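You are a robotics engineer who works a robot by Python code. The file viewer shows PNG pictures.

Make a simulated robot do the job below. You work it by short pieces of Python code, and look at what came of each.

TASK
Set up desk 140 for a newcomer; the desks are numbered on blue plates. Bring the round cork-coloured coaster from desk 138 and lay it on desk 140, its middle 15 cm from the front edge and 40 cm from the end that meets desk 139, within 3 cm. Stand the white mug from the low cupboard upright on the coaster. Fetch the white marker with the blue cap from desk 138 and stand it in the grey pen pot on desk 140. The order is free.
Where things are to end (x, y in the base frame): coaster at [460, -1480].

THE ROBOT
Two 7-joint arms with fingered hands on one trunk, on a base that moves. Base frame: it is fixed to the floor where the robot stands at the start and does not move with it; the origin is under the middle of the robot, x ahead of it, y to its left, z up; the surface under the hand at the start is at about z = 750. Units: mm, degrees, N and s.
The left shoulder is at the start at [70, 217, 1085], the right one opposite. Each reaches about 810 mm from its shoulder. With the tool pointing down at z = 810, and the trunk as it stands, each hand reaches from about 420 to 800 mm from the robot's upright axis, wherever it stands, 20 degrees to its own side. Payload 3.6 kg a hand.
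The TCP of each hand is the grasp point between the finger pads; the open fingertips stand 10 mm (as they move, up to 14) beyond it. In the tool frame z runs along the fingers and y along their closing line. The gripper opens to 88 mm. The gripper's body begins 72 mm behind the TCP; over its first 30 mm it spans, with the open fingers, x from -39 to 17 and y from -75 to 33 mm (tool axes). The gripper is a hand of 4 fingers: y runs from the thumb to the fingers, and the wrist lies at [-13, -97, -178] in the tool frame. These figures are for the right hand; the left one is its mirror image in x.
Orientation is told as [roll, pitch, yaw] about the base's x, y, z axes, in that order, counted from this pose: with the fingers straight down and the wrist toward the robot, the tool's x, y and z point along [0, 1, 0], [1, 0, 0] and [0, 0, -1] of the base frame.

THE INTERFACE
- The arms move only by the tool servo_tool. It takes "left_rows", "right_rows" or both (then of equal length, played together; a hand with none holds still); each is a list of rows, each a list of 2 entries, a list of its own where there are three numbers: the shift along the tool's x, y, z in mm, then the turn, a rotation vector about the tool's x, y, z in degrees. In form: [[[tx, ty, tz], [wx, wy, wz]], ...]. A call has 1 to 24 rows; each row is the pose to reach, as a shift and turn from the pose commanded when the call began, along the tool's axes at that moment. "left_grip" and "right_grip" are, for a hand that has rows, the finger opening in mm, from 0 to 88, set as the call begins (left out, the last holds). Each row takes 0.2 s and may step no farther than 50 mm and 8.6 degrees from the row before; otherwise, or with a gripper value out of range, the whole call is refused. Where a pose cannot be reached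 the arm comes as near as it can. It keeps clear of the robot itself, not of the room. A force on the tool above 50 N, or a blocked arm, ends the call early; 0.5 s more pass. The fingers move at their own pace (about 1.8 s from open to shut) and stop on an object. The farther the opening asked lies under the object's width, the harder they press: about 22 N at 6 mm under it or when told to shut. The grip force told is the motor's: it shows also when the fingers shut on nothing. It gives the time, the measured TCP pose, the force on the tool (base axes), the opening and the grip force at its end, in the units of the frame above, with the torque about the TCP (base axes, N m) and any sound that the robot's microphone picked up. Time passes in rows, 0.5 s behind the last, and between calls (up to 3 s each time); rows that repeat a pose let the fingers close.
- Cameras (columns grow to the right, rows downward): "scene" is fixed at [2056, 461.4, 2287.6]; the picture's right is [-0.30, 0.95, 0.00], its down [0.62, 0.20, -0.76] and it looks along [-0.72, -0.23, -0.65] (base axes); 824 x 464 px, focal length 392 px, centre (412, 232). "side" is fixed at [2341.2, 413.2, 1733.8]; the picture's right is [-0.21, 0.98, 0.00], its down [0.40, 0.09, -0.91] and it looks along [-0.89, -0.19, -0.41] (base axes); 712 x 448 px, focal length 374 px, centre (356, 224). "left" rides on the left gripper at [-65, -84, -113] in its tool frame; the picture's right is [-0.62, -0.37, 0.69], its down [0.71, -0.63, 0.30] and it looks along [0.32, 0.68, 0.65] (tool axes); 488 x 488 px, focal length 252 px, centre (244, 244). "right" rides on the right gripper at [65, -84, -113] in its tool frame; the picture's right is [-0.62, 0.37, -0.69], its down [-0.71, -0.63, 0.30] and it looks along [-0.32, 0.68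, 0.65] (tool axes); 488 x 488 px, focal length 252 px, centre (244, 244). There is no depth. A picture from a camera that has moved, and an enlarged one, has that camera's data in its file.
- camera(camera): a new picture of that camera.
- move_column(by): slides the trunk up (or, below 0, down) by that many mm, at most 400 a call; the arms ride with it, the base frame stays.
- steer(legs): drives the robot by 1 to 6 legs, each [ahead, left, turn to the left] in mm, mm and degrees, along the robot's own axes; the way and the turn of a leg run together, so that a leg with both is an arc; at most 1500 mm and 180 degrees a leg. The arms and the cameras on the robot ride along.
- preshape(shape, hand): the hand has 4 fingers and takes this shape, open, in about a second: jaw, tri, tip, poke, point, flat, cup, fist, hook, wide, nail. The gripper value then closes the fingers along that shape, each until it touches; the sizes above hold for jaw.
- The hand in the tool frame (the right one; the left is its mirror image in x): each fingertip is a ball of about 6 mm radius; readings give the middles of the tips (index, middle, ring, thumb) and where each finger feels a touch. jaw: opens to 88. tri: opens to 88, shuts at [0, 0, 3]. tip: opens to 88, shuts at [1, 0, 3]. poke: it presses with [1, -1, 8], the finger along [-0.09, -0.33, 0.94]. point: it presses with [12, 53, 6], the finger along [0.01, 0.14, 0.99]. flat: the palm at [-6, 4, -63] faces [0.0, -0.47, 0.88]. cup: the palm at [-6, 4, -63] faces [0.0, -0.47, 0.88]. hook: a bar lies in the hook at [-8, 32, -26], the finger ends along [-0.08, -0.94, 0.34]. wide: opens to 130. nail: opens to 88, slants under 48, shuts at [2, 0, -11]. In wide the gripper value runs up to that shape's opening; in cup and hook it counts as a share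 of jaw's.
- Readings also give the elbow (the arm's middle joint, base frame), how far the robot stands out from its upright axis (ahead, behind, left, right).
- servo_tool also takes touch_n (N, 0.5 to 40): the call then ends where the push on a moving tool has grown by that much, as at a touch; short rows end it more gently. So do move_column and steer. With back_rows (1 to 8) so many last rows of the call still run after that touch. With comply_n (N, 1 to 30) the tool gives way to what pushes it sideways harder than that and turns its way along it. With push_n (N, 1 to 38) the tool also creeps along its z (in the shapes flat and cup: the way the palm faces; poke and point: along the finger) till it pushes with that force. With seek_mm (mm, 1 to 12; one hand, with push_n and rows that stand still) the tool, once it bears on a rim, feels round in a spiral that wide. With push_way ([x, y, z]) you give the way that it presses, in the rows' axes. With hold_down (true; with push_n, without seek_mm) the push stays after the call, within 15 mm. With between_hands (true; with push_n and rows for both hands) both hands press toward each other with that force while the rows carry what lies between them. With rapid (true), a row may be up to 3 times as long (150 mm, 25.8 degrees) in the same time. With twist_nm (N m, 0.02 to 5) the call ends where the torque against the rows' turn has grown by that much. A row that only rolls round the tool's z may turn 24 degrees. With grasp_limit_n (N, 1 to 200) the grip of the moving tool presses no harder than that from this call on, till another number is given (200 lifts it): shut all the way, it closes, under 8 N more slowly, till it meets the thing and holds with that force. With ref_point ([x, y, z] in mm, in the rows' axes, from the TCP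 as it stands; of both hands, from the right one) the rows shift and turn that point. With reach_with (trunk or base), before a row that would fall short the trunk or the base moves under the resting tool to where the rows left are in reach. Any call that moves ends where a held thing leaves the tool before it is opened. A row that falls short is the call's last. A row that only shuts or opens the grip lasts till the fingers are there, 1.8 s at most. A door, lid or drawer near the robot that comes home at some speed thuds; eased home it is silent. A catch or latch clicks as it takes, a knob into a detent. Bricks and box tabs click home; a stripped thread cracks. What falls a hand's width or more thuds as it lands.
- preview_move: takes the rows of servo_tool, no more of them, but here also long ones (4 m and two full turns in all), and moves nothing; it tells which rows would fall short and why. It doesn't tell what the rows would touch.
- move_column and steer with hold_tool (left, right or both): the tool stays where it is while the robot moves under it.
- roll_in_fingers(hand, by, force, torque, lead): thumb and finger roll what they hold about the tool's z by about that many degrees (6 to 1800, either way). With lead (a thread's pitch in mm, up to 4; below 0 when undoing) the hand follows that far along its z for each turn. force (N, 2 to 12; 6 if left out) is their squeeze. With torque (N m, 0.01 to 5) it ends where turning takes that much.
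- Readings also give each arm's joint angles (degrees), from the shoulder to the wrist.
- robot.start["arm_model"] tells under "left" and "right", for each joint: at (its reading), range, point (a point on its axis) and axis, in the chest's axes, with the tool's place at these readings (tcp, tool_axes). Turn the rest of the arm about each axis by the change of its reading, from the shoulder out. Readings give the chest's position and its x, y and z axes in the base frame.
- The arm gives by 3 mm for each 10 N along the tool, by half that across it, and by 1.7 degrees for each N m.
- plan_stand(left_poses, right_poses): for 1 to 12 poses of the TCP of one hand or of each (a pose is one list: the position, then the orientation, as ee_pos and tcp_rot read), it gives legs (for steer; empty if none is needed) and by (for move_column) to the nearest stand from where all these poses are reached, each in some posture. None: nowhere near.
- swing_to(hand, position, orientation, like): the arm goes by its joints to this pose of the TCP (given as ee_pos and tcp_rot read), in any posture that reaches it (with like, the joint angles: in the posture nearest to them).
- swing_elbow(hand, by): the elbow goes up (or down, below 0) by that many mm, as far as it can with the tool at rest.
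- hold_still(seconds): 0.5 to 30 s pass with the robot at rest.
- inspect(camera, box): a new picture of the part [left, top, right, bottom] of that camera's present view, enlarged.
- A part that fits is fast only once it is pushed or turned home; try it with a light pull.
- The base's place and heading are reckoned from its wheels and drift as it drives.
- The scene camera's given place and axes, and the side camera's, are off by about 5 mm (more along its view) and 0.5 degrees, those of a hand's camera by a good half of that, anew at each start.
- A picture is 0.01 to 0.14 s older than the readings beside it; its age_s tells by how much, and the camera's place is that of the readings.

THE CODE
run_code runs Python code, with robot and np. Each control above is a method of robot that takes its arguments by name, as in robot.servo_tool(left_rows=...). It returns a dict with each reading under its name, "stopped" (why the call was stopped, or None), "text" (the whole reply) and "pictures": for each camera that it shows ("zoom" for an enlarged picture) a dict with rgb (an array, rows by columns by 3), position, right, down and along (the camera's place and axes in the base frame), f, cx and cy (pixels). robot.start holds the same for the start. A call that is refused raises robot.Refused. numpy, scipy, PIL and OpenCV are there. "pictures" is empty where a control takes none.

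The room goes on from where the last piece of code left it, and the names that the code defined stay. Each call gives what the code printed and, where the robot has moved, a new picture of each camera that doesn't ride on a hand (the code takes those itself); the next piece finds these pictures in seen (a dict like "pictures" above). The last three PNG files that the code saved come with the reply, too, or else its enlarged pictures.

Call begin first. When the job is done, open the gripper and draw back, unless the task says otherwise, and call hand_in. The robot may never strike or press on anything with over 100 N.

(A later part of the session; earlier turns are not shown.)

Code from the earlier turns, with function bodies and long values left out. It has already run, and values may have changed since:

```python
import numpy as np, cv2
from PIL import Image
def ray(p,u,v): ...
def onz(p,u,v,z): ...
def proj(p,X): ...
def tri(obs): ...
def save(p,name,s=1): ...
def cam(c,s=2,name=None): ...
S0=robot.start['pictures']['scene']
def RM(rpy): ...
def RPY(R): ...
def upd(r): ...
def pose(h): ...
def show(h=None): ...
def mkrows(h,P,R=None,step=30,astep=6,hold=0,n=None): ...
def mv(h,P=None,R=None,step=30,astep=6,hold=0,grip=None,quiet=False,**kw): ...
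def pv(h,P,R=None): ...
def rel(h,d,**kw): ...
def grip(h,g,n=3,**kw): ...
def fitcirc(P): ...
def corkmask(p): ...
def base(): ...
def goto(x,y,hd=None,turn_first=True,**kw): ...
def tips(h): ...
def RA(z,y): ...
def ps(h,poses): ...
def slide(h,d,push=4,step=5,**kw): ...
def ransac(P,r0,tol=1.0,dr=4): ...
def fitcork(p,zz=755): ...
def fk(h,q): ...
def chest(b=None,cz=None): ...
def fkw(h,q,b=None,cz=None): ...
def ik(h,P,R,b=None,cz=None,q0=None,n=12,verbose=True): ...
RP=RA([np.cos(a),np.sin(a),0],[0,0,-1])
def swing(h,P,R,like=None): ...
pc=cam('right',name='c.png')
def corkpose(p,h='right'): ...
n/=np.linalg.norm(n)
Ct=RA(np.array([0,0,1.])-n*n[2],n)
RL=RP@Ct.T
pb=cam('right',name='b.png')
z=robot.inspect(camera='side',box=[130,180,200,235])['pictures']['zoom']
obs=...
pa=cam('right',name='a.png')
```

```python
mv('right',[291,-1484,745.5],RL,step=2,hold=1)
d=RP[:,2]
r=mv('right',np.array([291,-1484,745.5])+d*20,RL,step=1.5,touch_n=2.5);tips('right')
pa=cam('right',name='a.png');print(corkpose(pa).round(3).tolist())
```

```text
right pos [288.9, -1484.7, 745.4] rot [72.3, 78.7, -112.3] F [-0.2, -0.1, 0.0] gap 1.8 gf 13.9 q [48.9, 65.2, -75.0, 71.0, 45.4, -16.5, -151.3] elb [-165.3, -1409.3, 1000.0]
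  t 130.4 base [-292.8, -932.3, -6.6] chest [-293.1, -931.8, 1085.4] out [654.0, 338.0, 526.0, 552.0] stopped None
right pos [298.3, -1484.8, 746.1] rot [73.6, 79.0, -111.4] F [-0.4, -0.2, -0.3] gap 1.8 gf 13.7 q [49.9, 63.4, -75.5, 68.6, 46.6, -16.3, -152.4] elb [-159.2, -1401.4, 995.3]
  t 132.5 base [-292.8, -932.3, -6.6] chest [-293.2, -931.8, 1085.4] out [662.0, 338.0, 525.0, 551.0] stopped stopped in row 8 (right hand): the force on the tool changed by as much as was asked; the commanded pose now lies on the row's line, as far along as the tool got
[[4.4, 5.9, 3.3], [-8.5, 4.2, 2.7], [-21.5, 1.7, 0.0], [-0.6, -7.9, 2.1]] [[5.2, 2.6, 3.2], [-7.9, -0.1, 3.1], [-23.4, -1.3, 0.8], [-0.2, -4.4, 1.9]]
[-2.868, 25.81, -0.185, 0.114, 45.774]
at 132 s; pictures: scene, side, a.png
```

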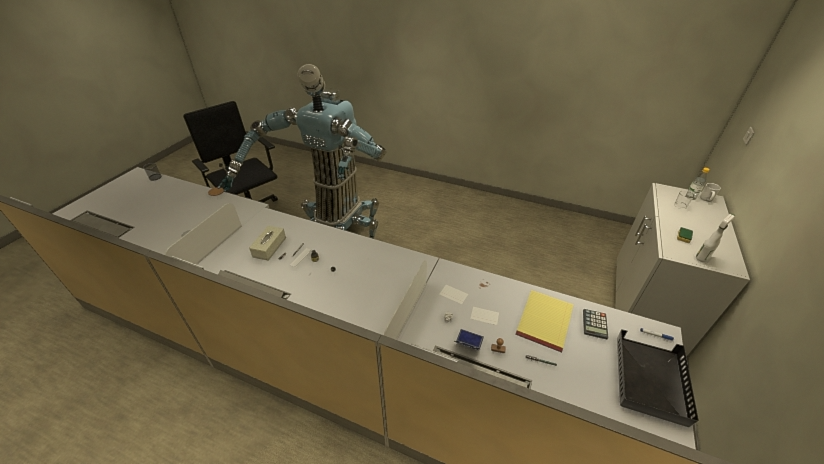

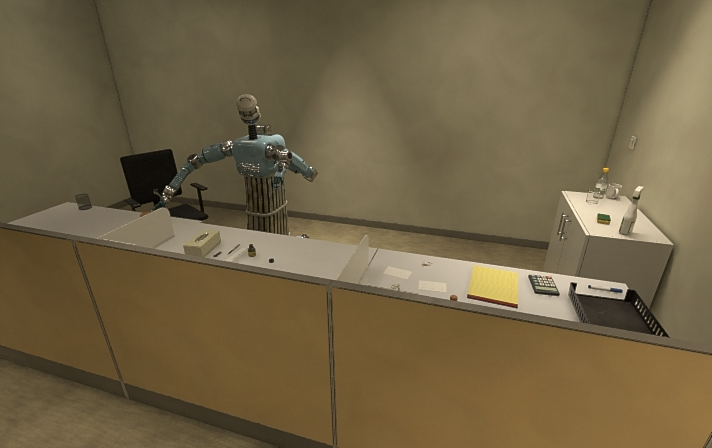

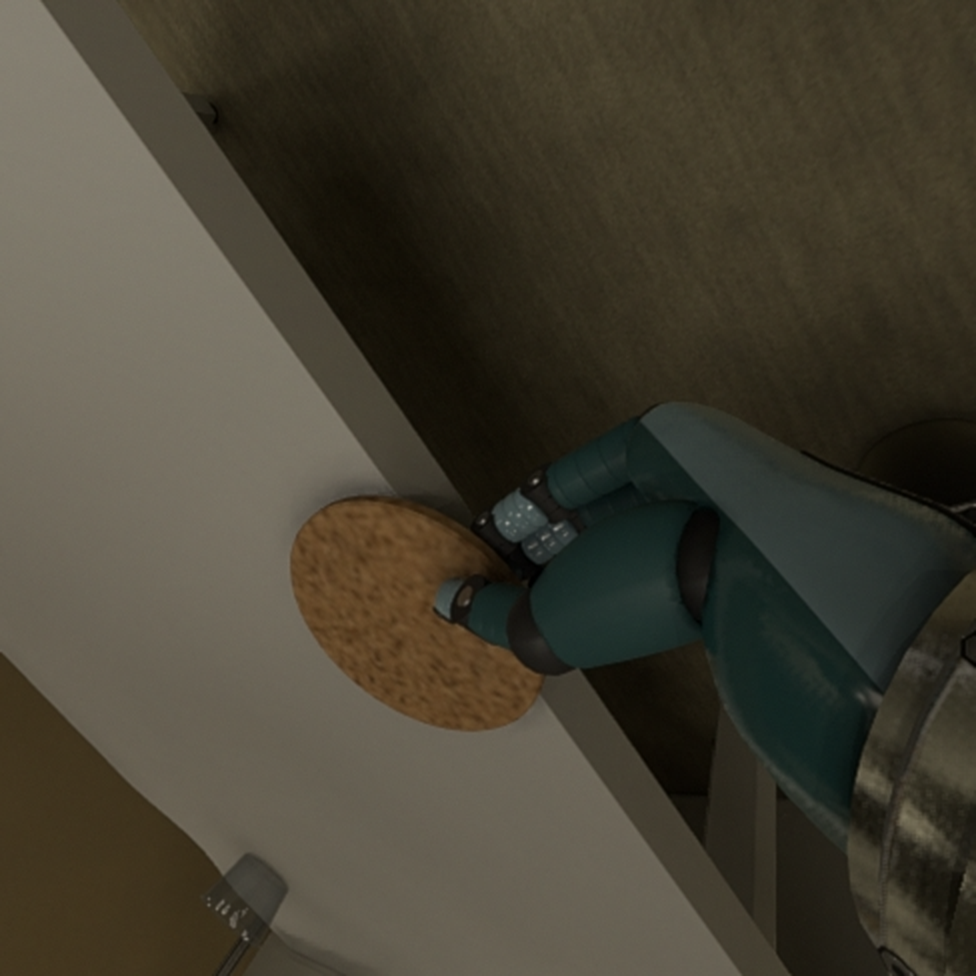

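```python
mv('right',[296,-1484.6,744.5],RL,step=2,hold=1)
grip('right',12,n=4);tips('right')
grip('right',36,n=4);tips('right')
pa=cam('right',name='a.png')
mv('right',np.array([296,-1484.6,744.5])-d*70,RL,step=8,hold=1)
pb=cam('right',name='b.png');print(fitcork(pb,747))
```

```text
right pos [296.7, -1485.7, 744.0] rot [71.7, 78.8, -113.3] F [-0.1, 0.6, 0.0] gap 1.8 gf 14.1 q [50.1, 63.6, -75.8, 68.7, 47.0, -16.6, -152.8] elb [-157.6, -1403.3, 997.7]
  t 133.1 base [-292.8, -932.3, -6.6] chest [-293.1, -931.8, 1085.4] out [661.0, 338.0, 525.0, 551.0] stopped None
right pos [296.6, -1485.4, 743.7] rot [71.6, 78.7, -113.5] F [0.1, 0.2, 0.0] gap 9.8 gf 0.0 q [50.1, 63.5, -75.8, 68.7, 47.0, -16.7, -152.8] elb [-157.6, -1403.3, 997.7]
  t 134.9 base [-292.8, -932.3, -6.6] chest [-293.1, -931.8, 1085.4] out [662.0, 338.0, 525.0, 551.0] stopped None
[[5.2, 11.9, 3.8], [-8.6, 11.6, 2.7], [-23.0, 11.4, 0.1], [0.1, -11.5, 3.1]] None
right pos [296.6, -1485.4, 743.7] rot [71.6, 78.7, -113.5] F [-0.3, 0.6, -0.4] gap 32.3 gf 0.0 q [50.1, 63.5, -75.8, 68.7, 47.0, -16.7, -152.8] elb [-157.6, -1403.3, 997.7]
  t 136.7 base [-292.8, -932.3, -6.6] chest [-293.1, -931.8, 1085.4] out [663.0, 338.0, 525.0, 551.0] stopped None
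[[4.4, 24.4, 2.9], [-8.9, 23.5, 3.2], [-22.6, 24.1, -0.1], [-0.2, -24.5, 2.4]] None
right pos [227.6, -1477.6, 745.3] rot [72.7, 78.9, -112.2] F [-0.5, -0.1, -0.2] gap 32.3 gf 0.0 q [35.0, 76.6, -66.6, 87.0, 25.1, -16.8, -129.6] elb [-217.9, -1422.3, 1018.9]
  t 139.1 base [-292.8, -932.3, -6.6] chest [-292.8, -931.7, 1085.4] out [593.0, 338.0, 526.0, 551.0] stopped None
(array([  325.7, -1480.3]), 47.0, 0.93)
at 139 s; pictures: scene, side, a.png, b.png
```

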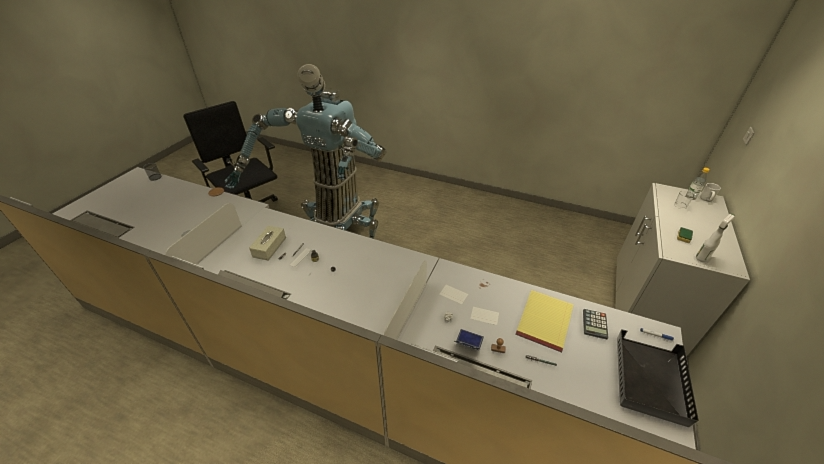

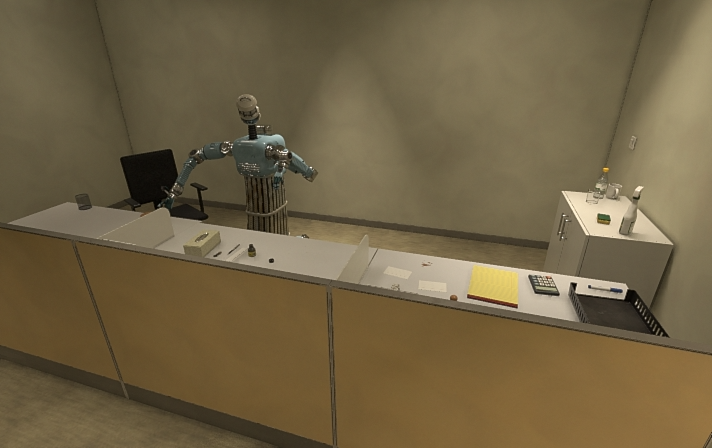

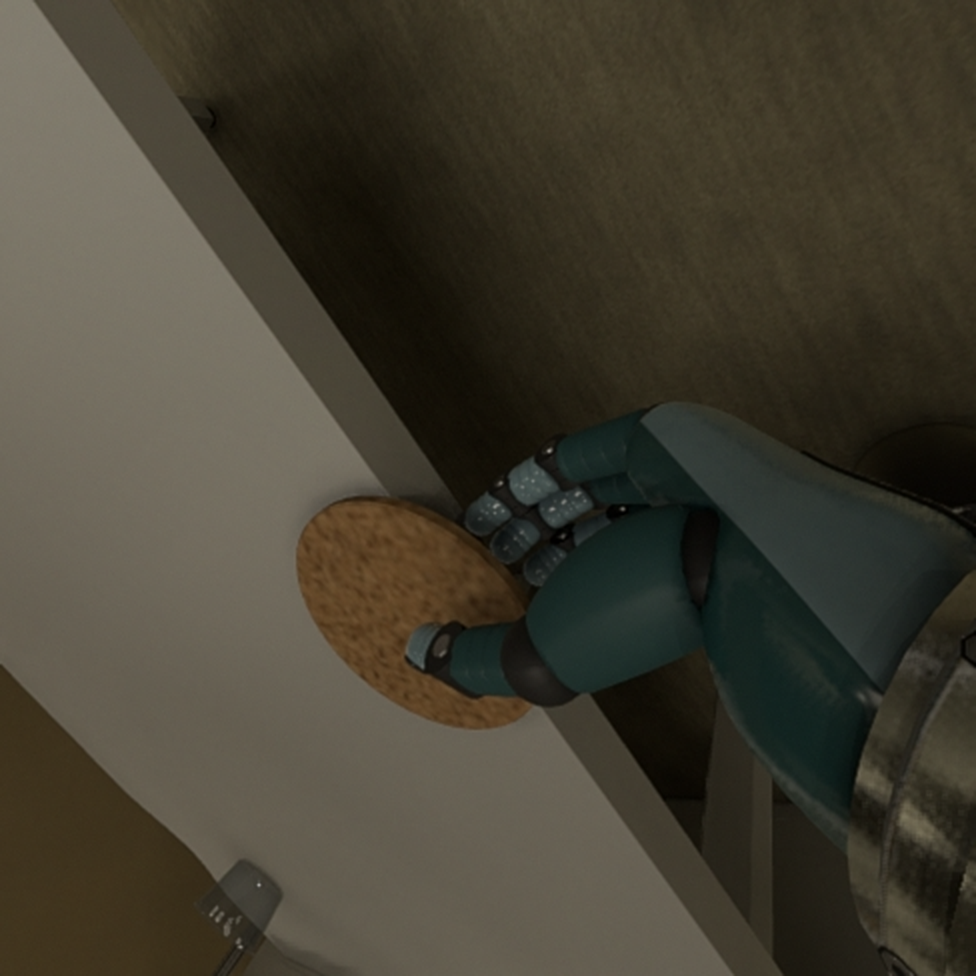

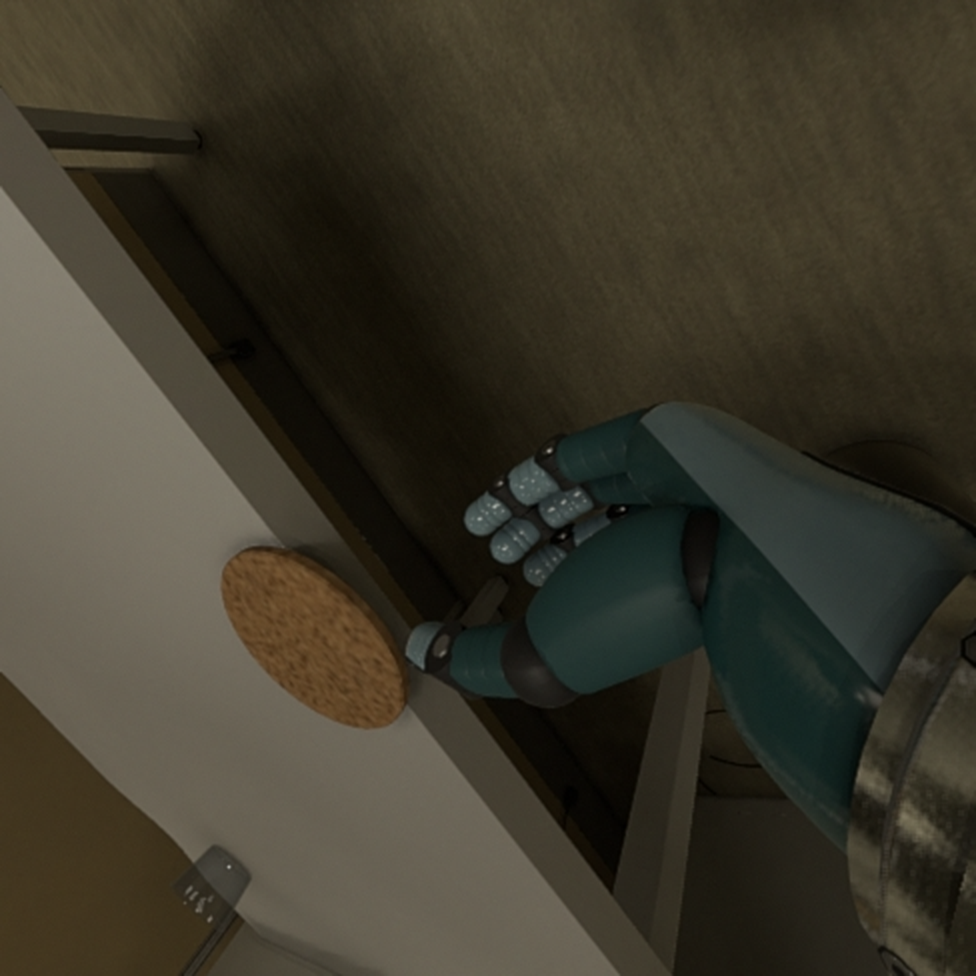

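```python
mv('right',[180,-1440,960],RP,step=25)
for P,o in [([100,-1420,1000],[0,0,-70]),([200,-1400,980],[0,0,-20])]:
    print(P,o);ik('right',np.array(P,float),o)
```

```text
right pos [176.4, -1441.6, 960.1] rot [99.5, 89.8, -85.2] F [-0.3, -1.1, -0.1] gap 32.7 gf 0.1 q [39.2, 109.3, -53.1, 118.0, 73.4, -21.7, -150.5] elb [-308.1, -1418.9, 1152.0]
  t 141.4 base [-292.8, -932.3, -6.6] chest [-293.4, -931.5, 1085.3] out [537.0, 338.0, 526.0, 549.0] stopped None
[100, -1420, 1000] [0, 0, -70]
   q [  5. 116.  -1. 117.  78. -82.  93.] margin 27 elbow [ -260. -1405.  1210.]
   q [  85.   88.  -69.  117.   59. -104.   84.] margin 11 elbow [ -241. -1434.  1093.]
   q [  49.  -10.   32.  117.  -56. -107.   -3.] margin 8 elbow [  -21. -1146.   924.]
   q [ 162.  -12.  147.  117.   -6.   23. -135.] margin 0 elbow [ -134. -1125.  1338.]
[200, -1400, 980] [0, 0, -20]
   q [ 77.  80. -64. 102.  70. -73.  36.] margin 42 elbow [ -206. -1431.  1082.]
   q [-20. 110.  20. 102.  86. -55.  40.] margin 37 elbow [ -217. -1417.  1176.]
   q [ 52.  76. -34. 102.  64. -79.  33.] margin 36 elbow [ -198. -1427.  1052.]
   q [  45.    8.   26.  102.   -4. -110.  -17.] margin 5 elbow [  -43. -1229.   912.]
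at 141 s; pictures: scene, side
```

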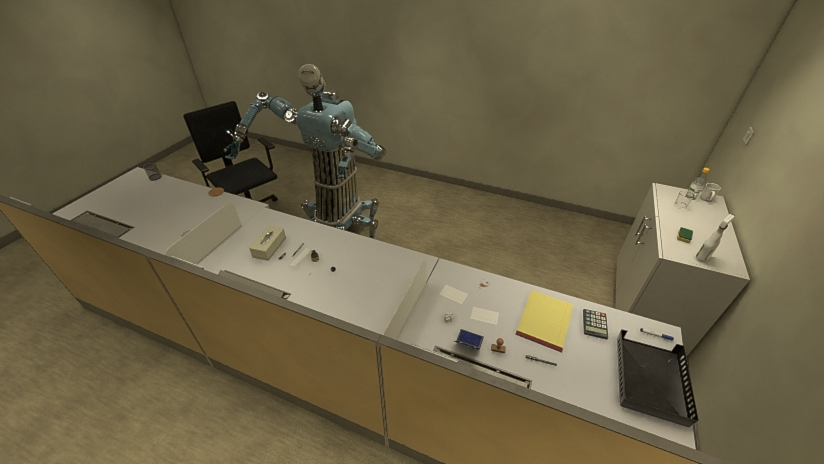

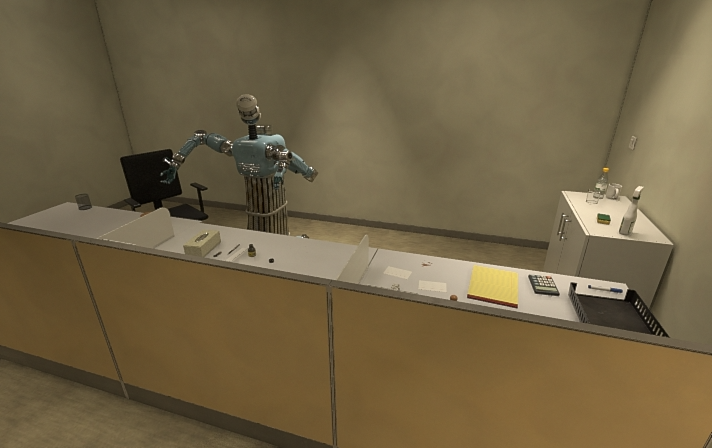

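```python
swing('right',[200,-1400,1000],[0,0,-20],like=[52,76,-34,102,64,-79,33])
v1=cam('right',name='a.png')
mv('right',[100,-1420,1000],[0,0,-75])
v2=cam('right',name='b.png')
mv('right',[0,-1430,1000],[0,0,-115])
v3=cam('right',name='c.png')
```

```text
right pos [200.0, -1400.9, 1000.0] rot [-0.2, -0.2, -19.9] F [-0.1, 1.0, -0.4] gap 32.7 gf 0.0 q [55.0, 74.3, -34.1, 101.0, 64.5, -81.8, 31.7] elb [-190.2, -1424.4, 1052.0]
  t 145.3 base [-292.8, -932.3, -6.6] chest [-293.3, -931.8, 1085.4] out [595.0, 338.0, 525.0, 548.0] stopped None
right pos [99.3, -1417.4, 1001.0] rot [-0.1, 0.0, -75.1] F [0.6, 0.0, 0.6] gap 32.7 gf 0.0 q [51.7, 82.9, -33.4, 116.3, 55.0, -111.0, 86.7] elb [-223.8, -1433.6, 1073.5]
  t 147.7 base [-292.8, -932.3, -6.6] chest [-293.1, -931.8, 1085.4] out [490.0, 338.0, 525.0, 558.0] stopped None
right pos [67.9, -1422.9, 999.4] rot [0.0, 0.4, -87.2] F [0.1, -0.7, -0.4] gap 32.7 gf 0.1 q [49.6, 87.4, -33.2, 119.1, 59.0, -115.6, 99.0] elb [-242.8, -1433.3, 1090.6]
  t 148.8 base [-292.8, -932.3, -6.6] chest [-293.2, -931.5, 1088.8] out [482.0, 338.0, 524.0, 559.0] stopped None
at 149 s; pictures: scene, side, a.png, b.png, c.png
```

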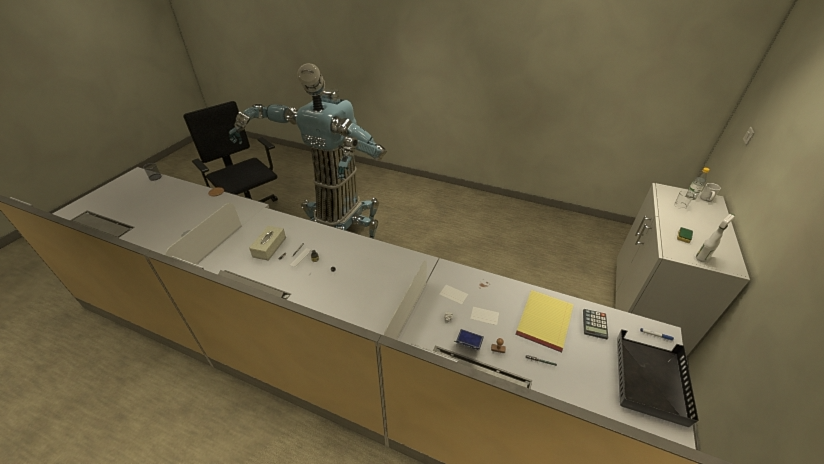

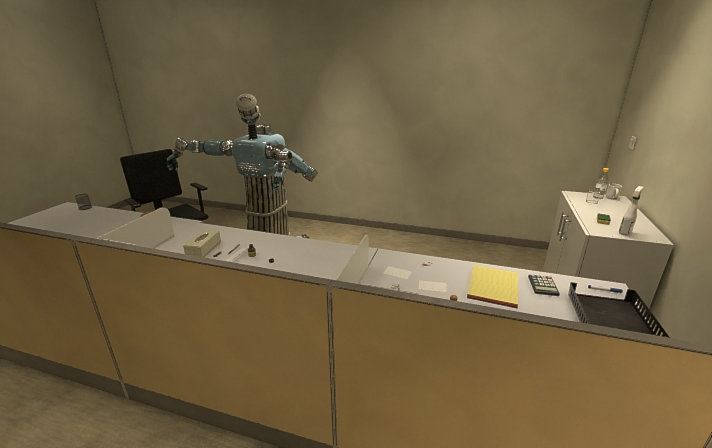

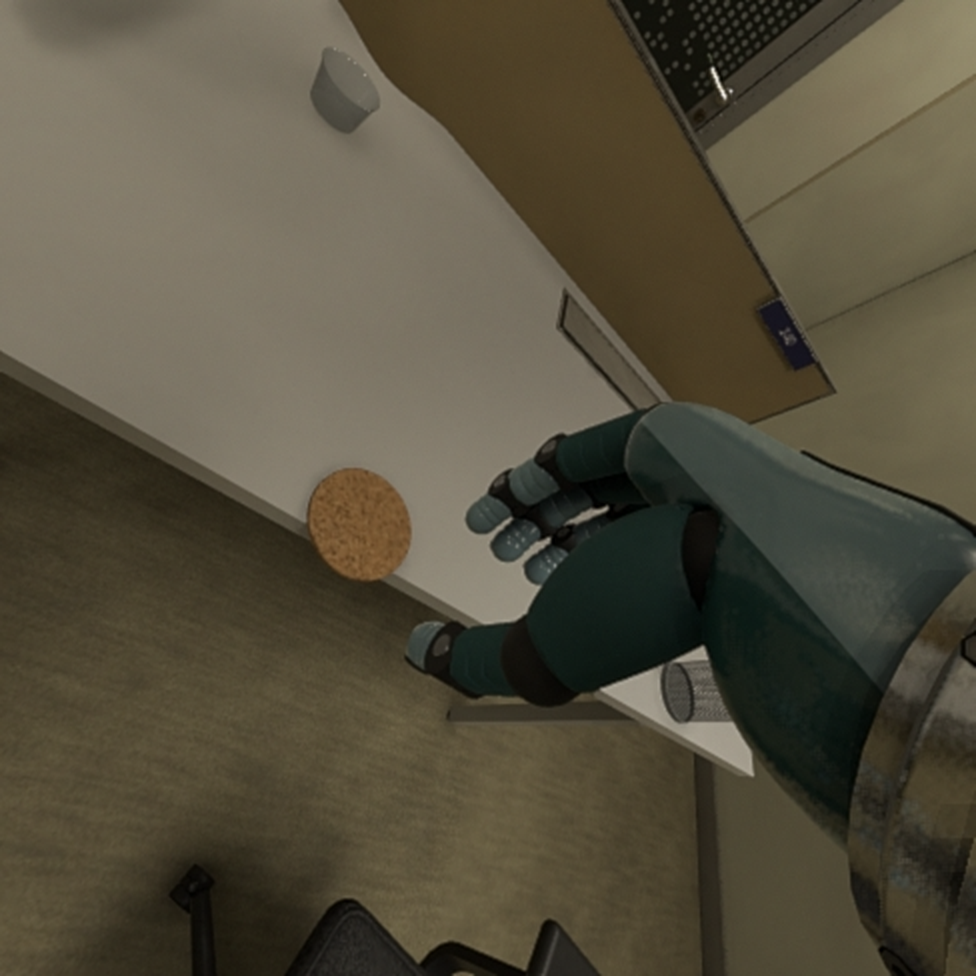

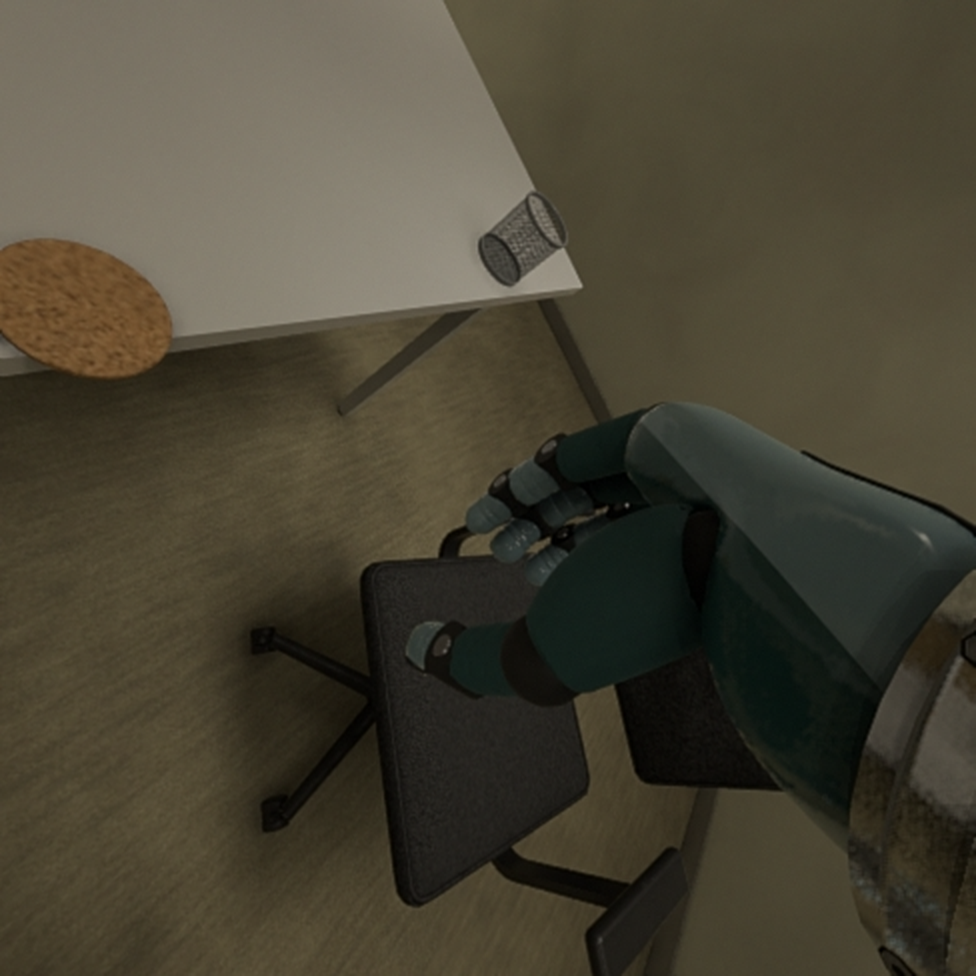

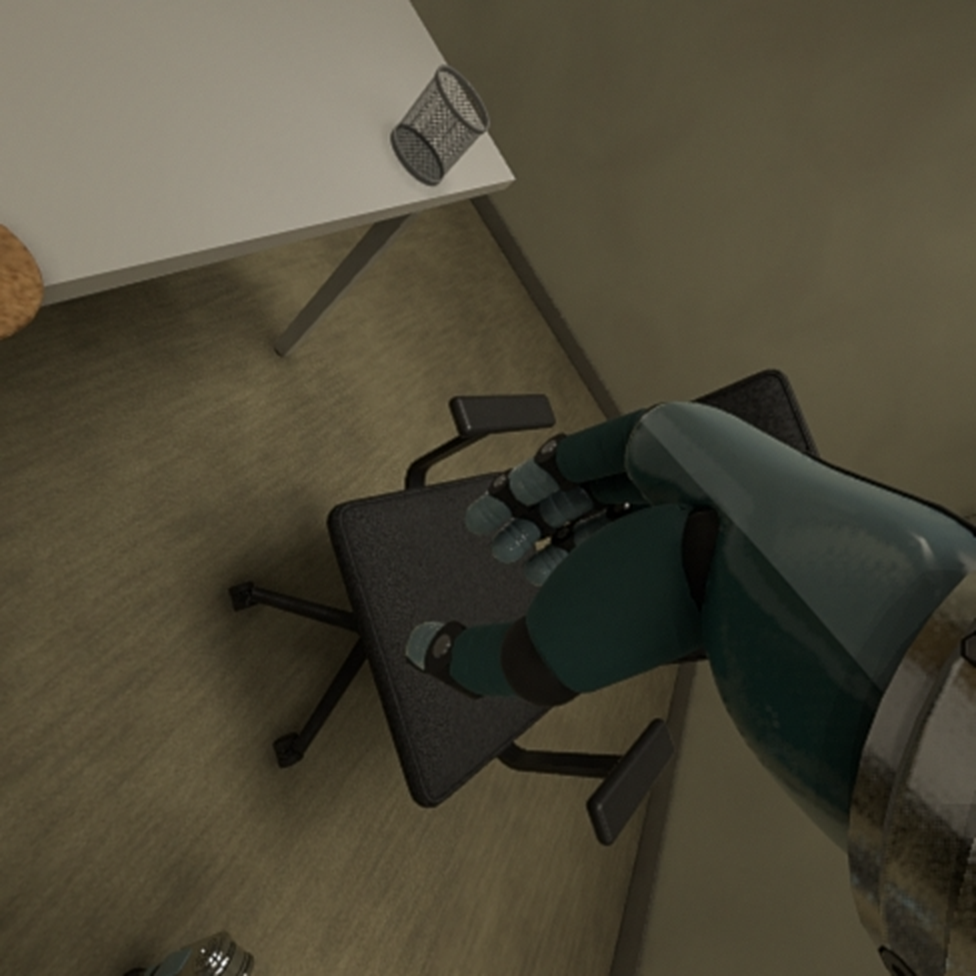

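```python
H=742
print('wheel1',onz(v1,192/2,888/2,30),onz(v2,262/2,640/2,30),onz(v3,241/2,597/2,30))
print('wheel2',onz(v2,274/2,813/2,30),onz(v3,288/2,750/2,30))
print('seat L',tri([(v1,345/2,903/2),(v2,366/2,568/2),(v3,334/2,510/2)]))
print('seat R',tri([(v2,412/2,903/2),(v3,426/2,803/2)]),onz(v2,412/2,903/2,440),onz(v3,426/2,803/2,440))
print('arm L',tri([(v1,550/2,921/2),(v3,453/2,398/2)]))
print('back top L',onz(v3,775/2,372/2,950))
print('pot bottom',onz(v1,679/2,692/2,H),onz(v2,499/2,259/2,H),onz(v3,417/2,154/2,H),tri([(v1,679/2,692/2),(v2,499/2,259/2),(v3,417/2,154/2)]))
for zz in [830,840,850]:print('pot top',onz(v2,547/2,220/2,zz),onz(v3,463/2,100/2,zz))
print('corner',onz(v2,581/2,287/2,H),onz(v3,514/2,178/2,H))
print('robot knee',onz(v3,225/2,950/2,300))
print('coaster',fitcork(v1,747))
print('edge',[onz(v1,u/2,v/2,H) for u,v in [(0,349),(305,522),(395,574)]],[onz(v2,u/2,v/2,H) for u,v in [(172,339),(400,308)]])
im=Image.fromarray(v1['rgb']).crop((365,135,425,195)).resize((600,600),Image.LANCZOS).rotate(60);im.save('z1.png')
```

```text
wheel1 [  -31.8 -1715.4    30. ] [  -33.9 -1713.5    30. ] [  -33.1 -1709.1    30. ]
wheel2 [ -309.6 -1556.8    30. ] [ -308.9 -1556.1    30. ]
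seat L (array([    7.2, -1805. ,   350.2]), [array([-0.4,  0.3]), array([ 0.3, -0.1]), array([-0.2, -0.1])])
seat R (array([ -263.1, -1488.6,   579.6]), [array([-0.1, -1.1]), array([0.3, 0.8])]) [ -370.9 -1531.2   440. ] [ -364.2 -1529.7   440. ]
arm L (array([   33.4, -1959.1,   585. ]), [array([-0.2,  0.4]), array([-0. , -0.3])])
back top L [ -254.2 -2206.5   950. ]
pot bottom [  319.4 -2029.8   742. ] [  317.8 -2022.9   742. ] [  316.4 -2021.2   742. ] (array([  305.3, -1975.6,   767.8]), [array([-0.7,  0.4]), array([0.3, 0. ]), array([-0.1, -0.9])])
pot top [  317.8 -2029.5   830. ] [  316.  -2026.6   830. ]
pot top [  311.5 -2004.5   840. ] [  309.4 -2002.1   840. ]
pot top [  305.3 -1979.5   850. ] [  302.7 -1977.5   850. ]
corner [  241.2 -2244.7   742. ] [  239.7 -2247.2   742. ]
robot knee [ -284.8 -1294.4   300. ]
coaster (array([  332.7, -1480.1]), 47.8, 0.8)
edge [array([  332.1, -1229.2,   742. ]), array([  314. , -1435.6,   742. ]), array([  305.2, -1526.8,   742. ])] [array([  300.8, -1523.3,   742. ]), array([  282.8, -1769. ,   742. ])]
at 149 s; pictures: z1.png
```

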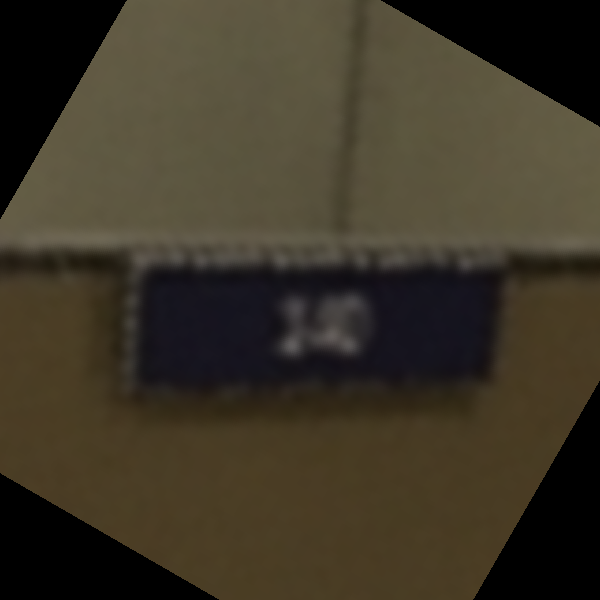

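```python
def loc(P,b):
    a=np.radians(b[2]);d=np.array(P[:2])-b[:2];return np.array([d@[np.cos(a),np.sin(a)],d@[-np.sin(a),np.cos(a)]])
b=np.array([-349.4,426.5,-5.9])
f=lambda x,y,z:loc(onz(S0,510+(x-412)/2.32,190+(y-232)/2.32,z),b)
print('feet',f(453,423,10),f(302,375,10))
for zz in [220,260,300]:print(zz,'knees LM,RM,LF,RF,LR,RR',f(488,385,zz),f(290,327,zz),f(424,424,zz),f(307,391,zz),f(458,322,zz),f(345,296,zz))
print('wall',[onz(v3,u/2,v/2,0) for u,v in [(612,975),(678,665)]],[onz(v2,u/2,v/2,0) for u,v in [(650,960),(697,792)]])
print('side wall',[onz(v3,u/2,v/2,0) for u,v in [(472,200),(608,418)]])
mv('right',[150,-1380,980],[0,0,-20])
for P,o in [([120,-1300,900],[0,45,-20]),([100,-1300,900],[0,55,0])]:
    pv('right',P,o)
```

```text
feet [ 35.8 262.6] [  14.1 -287.3]
220 knees LM,RM,LF,RF,LR,RR [ 36. 336.] [  16.3 -349. ] [293.2 182.4] [ 298.6 -196.6] [-246.3  185.7] [-230.  -220.6]
260 knees LM,RM,LF,RF,LR,RR [ 81.6 335. ] [  62.2 -336.8] [333.8 184.3] [ 339.  -187.4] [-195.3  187.5] [-179.4 -210.8]
300 knees LM,RM,LF,RF,LR,RR [127.1 334. ] [ 108.1 -324.6] [374.3 186.2] [ 379.4 -178.1] [-144.4  189.4] [-128.7 -201.1]
wall [array([-1528.7, -1637.2,     0. ]), array([-1599.4, -2733.3,     0. ])] [array([-1574.8, -2117. ,     0. ]), array([-1609.8, -2743. ,     0. ])]
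side wall [array([  454.2, -3567.2,     0. ]), array([ -693.4, -3476.1,     0. ])]
right pos [150.2, -1380.8, 978.9] rot [-0.2, 0.1, -20.1] F [0.2, -0.2, 0.7] gap 32.7 gf 0.0 q [46.3, 90.8, -34.9, 115.2, 72.0, -71.4, 40.6] elb [-256.2, -1433.8, 1097.0]
  t 151.7 base [-292.8, -932.3, -6.6] chest [-293.4, -931.5, 1088.8] out [543.0, 338.0, 524.0, 557.0] stopped None
every row is in reach
right fingertips at the last pose, as now bent (base frame): [[135.0, -1299.0, 881.0], [130.0, -1312.0, 882.0], [128.0, -1326.0, 884.0], [102.0, -1292.0, 916.0]]
every row is in reach
right fingertips at the last pose, as now bent (base frame): [[111.0, -1294.0, 879.0], [111.0, -1308.0, 880.0], [114.0, -1322.0, 881.0], [84.0, -1299.0, 919.0]]
at 152 s; pictures: scene, side
```

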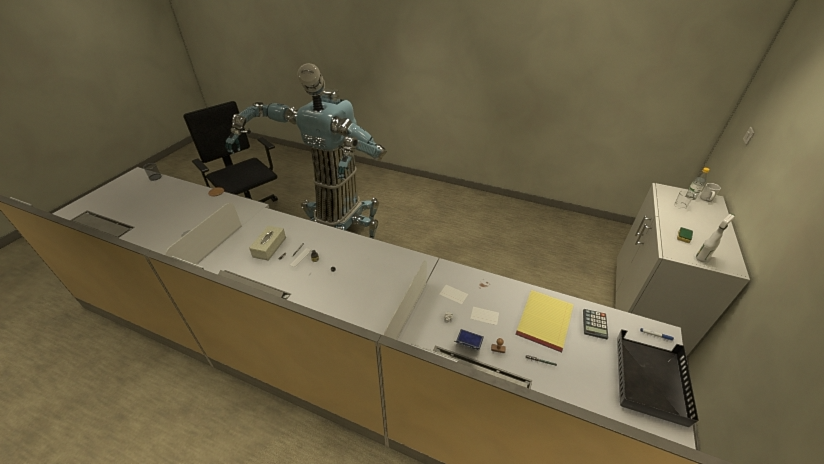

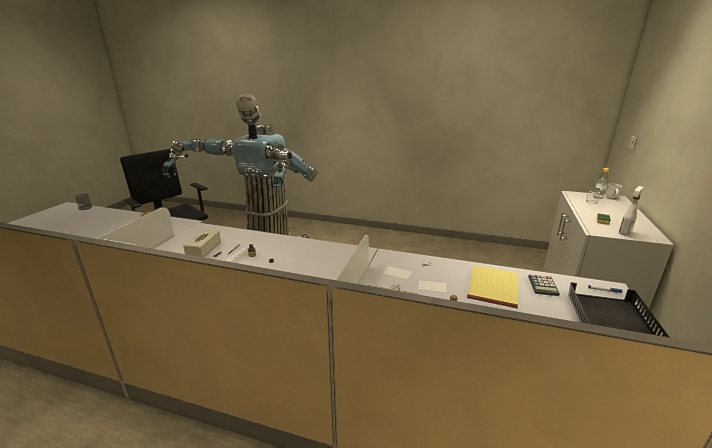

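```python
mv('right',[60,-1300,900],[0,55,0])
g1=cam('right',name='a.png')
```

```text
right pos [59.8, -1299.8, 902.3] rot [0.4, 54.9, 0.6] F [0.1, 0.6, 0.4] gap 32.7 gf 0.1 q [59.4, 66.7, -54.4, 101.0, 87.8, -115.3, 25.4] elb [-154.0, -1411.9, 1036.0]
  t 154.1 base [-292.8, -932.3, -6.6] chest [-293.1, -931.5, 1088.7] out [542.0, 337.0, 524.0, 535.0] stopped None
at 154 s; pictures: scene, side, a.png
```

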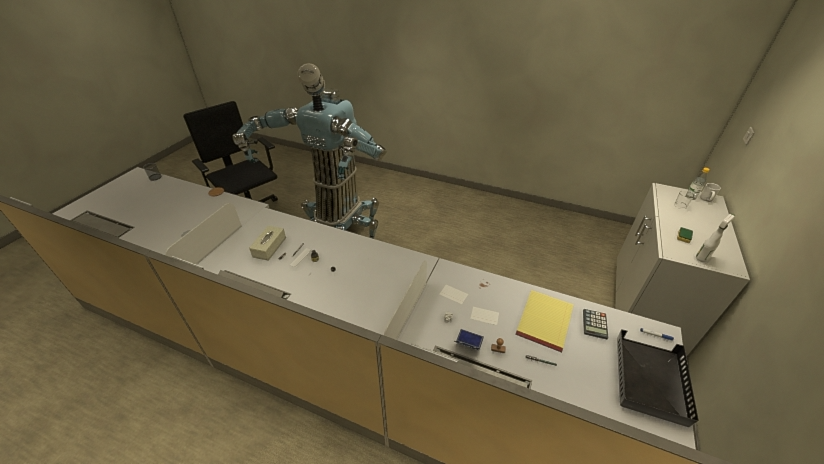

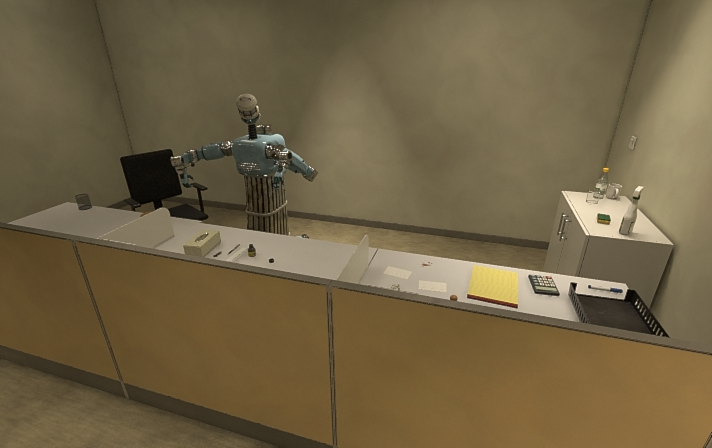

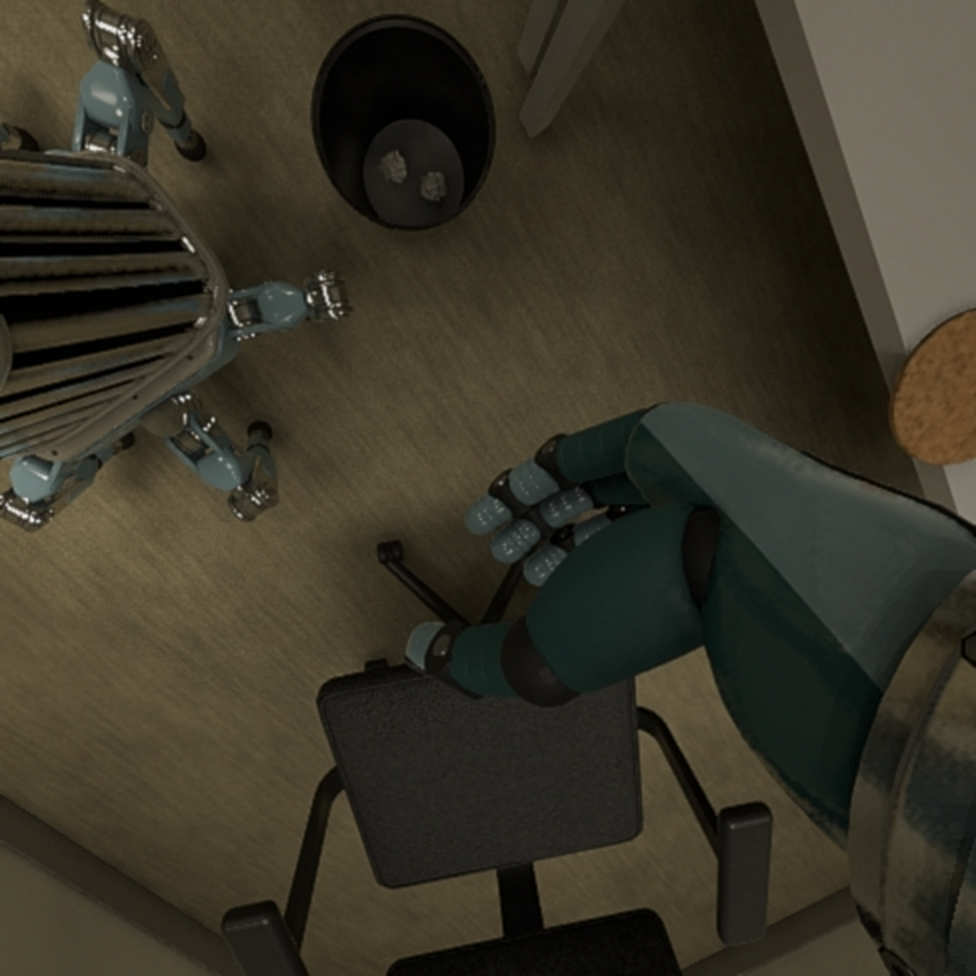

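```python
b=base()
for zz in [200,230,260]:print(zz,'knees LF,RF,RM,RR',[loc(onz(g1,u/2,v/2,zz),b) for u,v in [(120,35),(328,297),(255,500),(25,510)]])
print('feet',[loc(onz(g1,u/2,v/2,15),b) for u,v in [(193,148),(260,432),(128,440)]])
for zz in [230,260,290]:print('bin rim',zz,fitcirc([onz(g1,u/2,v/2,zz) for u,v in [(312,110),(390,15),(495,125),(410,230),(345,200),(465,50)]]))
print('bin bottom',onz(g1,413/2,173/2,5),'wheel2',onz(g1,389/2,552/2,30),'wheel3',onz(g1,376/2,665/2,30))
for zz in [400,440]:print('seat',[onz(g1,u/2,v/2,zz) for u,v in [(320,692),(385,885),(640,835)]])
BIN=np.array([208,-1045.])
def segd(p,a,b):
    a=np.array(a,float);b=np.array(b,float);t=np.clip((p-a)@(b-a)/((b-a)@(b-a)),0,1);return np.linalg.norm(p-a-t*(b-a))
KN=np.array([[270,195],[270,-195],[0,345],[0,-345],[-270,195],[-270,-195.]])
BODY=np.array([[170,110],[170,0],[170,-110],[220,150],[220,-150],[-170,110],[-170,-110],[0,-130],[0,-240]])
def clear(b):
    a=np.radians(b[2]);C=np.array([[np.cos(a),-np.sin(a)],[np.sin(a),np.cos(a)]]);K=np.r_[KN,BODY]@C.T+b[:2]
    db=min(np.linalg.norm(k-BIN) for k in K)-122-38
    dc=min(min(segd(k,(-309,-1556),(-300,-1870)),segd(k,(-33,-1712),(-300,-1870)),segd(k,(-375,-1530),(0,-1770))+30) for k in K)-35-38
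    return round(db),round(dc)
POT=np.array([318,-2025.])
def shoulder(b,h='right'):
    a=np.radians(b[2]);C=np.array([[np.cos(a),-np.sin(a)],[np.sin(a),np.cos(a)]]);return np.array(b[:2])+C@[70,-217 if h=='right' else 217]
print('now',clear(base()))
res=[]
for x in range(-400,-100,20):
  for y in range(-1300,-950,20):
    for hd in range(-30,50,5):
        bb=np.array([x,y,hd],float);cl=clear(bb);res.append((min(cl),np.linalg.norm(shoulder(bb)-POT),x,y,hd,np.linalg.norm(shoulder(bb)-[460,-1480])))
res=np.array(res)
for m in [30,50,70,90,110]:
    s=res[res[:,0]>=m];print(m,'pot',s[np.argmin(s[:,1])],'coaster',s[np.argmin(s[:,5])])
```

```text
200 knees LF,RF,RM,RR [array([267.7, 228.5]), array([ 296.3, -154. ]), array([  -6.5, -348. ]), array([-320.2, -159.6])]
230 knees LF,RF,RM,RR [array([273.5, 211.2]), array([ 301.1, -157.5]), array([   9.1, -344.6]), array([-293.3, -163. ])]
260 knees LF,RF,RM,RR [array([279.3, 193.9]), array([ 305.8, -161.1]), array([  24.8, -341.3]), array([-266.4, -166.4])]
feet [array([222.5, 167.4]), array([  -0.6, -262.8]), array([-219.6, -139.9])]
bin rim 230 (array([  215.4, -1034.3]), np.float64(121.41394372093069), np.float64(0.3632382475690844))
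bin rim 260 (array([  211.3, -1041.7]), np.float64(116.88976248676387), np.float64(0.3497030998519698))
bin rim 290 (array([  207.1, -1049.2]), np.float64(112.36558125259396), np.float64(0.3361679521348021))
bin bottom [  214.2 -1036.      5. ] wheel2 [ -304.5 -1552.4    30. ] wheel3 [ -527.7 -1754.4    30. ]
seat [array([ -390. , -1542.7,   400. ]), array([ -612.4, -1932.6,   400. ]), array([ -199.1, -2173.3,   400. ])]
seat [array([ -358.9, -1523.2,   440. ]), array([ -567.3, -1888.6,   440. ]), array([ -180. , -2114.1,   440. ])]
now (119, 209)
30 pot [   31.    725.6  -220.  -1240.     10.    574.7] coaster [   37.    755.2  -140.  -1160.     20.    480.8]
50 pot [   50.    753.1  -180.  -1180.     15.    527.5] coaster [   51.    763.9  -160.  -1160.     20.    500. ]
70 pot [   74.    780.4  -200.  -1160.     15.    551.4] coaster [   74.    780.4  -200.  -1160.     15.    551.4]
90 pot [   92.    801.4  -240.  -1160.     15.    590.4] coaster [   92.    801.4  -240.  -1160.     15.    590.4]
110 pot [  112.    935.8  -380.  -1100.     30.    708.3] coaster [  112.    935.8  -380.  -1100.     30.    708.3]
at 154 s; pictures: none, as the robot has not moved
```

```python
BIN=np.array([212,-1040.])
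def pathclear(W):
    for a,b_ in zip(W[:-1],W[1:]):
        a=np.array(a,float);b_=np.array(b_,float);cl=np.array([clear(a+(b_-a)*t) for t in np.linspace(0,1,21)]);print(a,b_,cl.min(0))
W=[base(),(-360,-1060,-6.6),(-360,-1060,13),(-330,-1140,13),(-235,-1150,13)]
pathclear(W)
goto(-360,-1060,13,turn_first=False)
g1=cam('right',name='a.png')
goto(-320,-1135,13)
g2=cam('right',name='b.png')
```

```text
[-292.8 -932.3   -6.6] [ -360.  -1060.     -6.6] [124  87]
[ -360.  -1060.     -6.6] [ -360. -1060.    13.] [144  81]
[ -360. -1060.    13.] [ -330. -1140.    13.] [144  25]
[ -330. -1140.    13.] [ -235. -1150.    13.] [108  25]
left pos [-49.0, -582.8, 957.6] rot [0.0, 0.0, 12.7] F [0.0, 0.3, 0.5] gap 87.9 gf 0.1 q [-15.2, 54.6, 42.3, 129.1, 64.4, -91.8, 12.2] elb [-406.8, -606.6, 945.4]
right pos [95.3, -1290.3, 902.0] rot [0.3, 54.7, 19.5] F [0.4, 0.9, -0.5] gap 32.7 gf 0.1 q [59.3, 66.7, -54.2, 101.2, 87.7, -115.2, 25.6] elb [-73.1, -1467.9, 1036.2]
  t 159.3 base [-358.2, -1062.6, 12.7] chest [-360.0, -1061.2, 1088.4] out [541.0, 322.0, 524.0, 535.0] stopped None
left pos [-12.3, -654.2, 955.8] rot [0.0, 0.1, 12.9] F [0.3, 0.1, -0.5] gap 87.9 gf 0.1 q [-15.3, 54.6, 42.3, 129.0, 64.4, -91.7, 12.1] elb [-370.3, -680.8, 943.3]
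right pos [135.5, -1363.6, 900.6] rot [0.2, 54.8, 19.8] F [-0.5, 0.1, 0.7] gap 32.7 gf 0.1 q [59.3, 66.7, -54.2, 101.2, 87.7, -115.2, 25.7] elb [-29.2, -1544.2, 1037.0]
  t 161.9 base [-322.3, -1135.5, 12.8] chest [-320.6, -1135.3, 1089.6] out [541.0, 325.0, 524.0, 534.0] stopped None
at 162 s; pictures: scene, side, a.png, b.png
```

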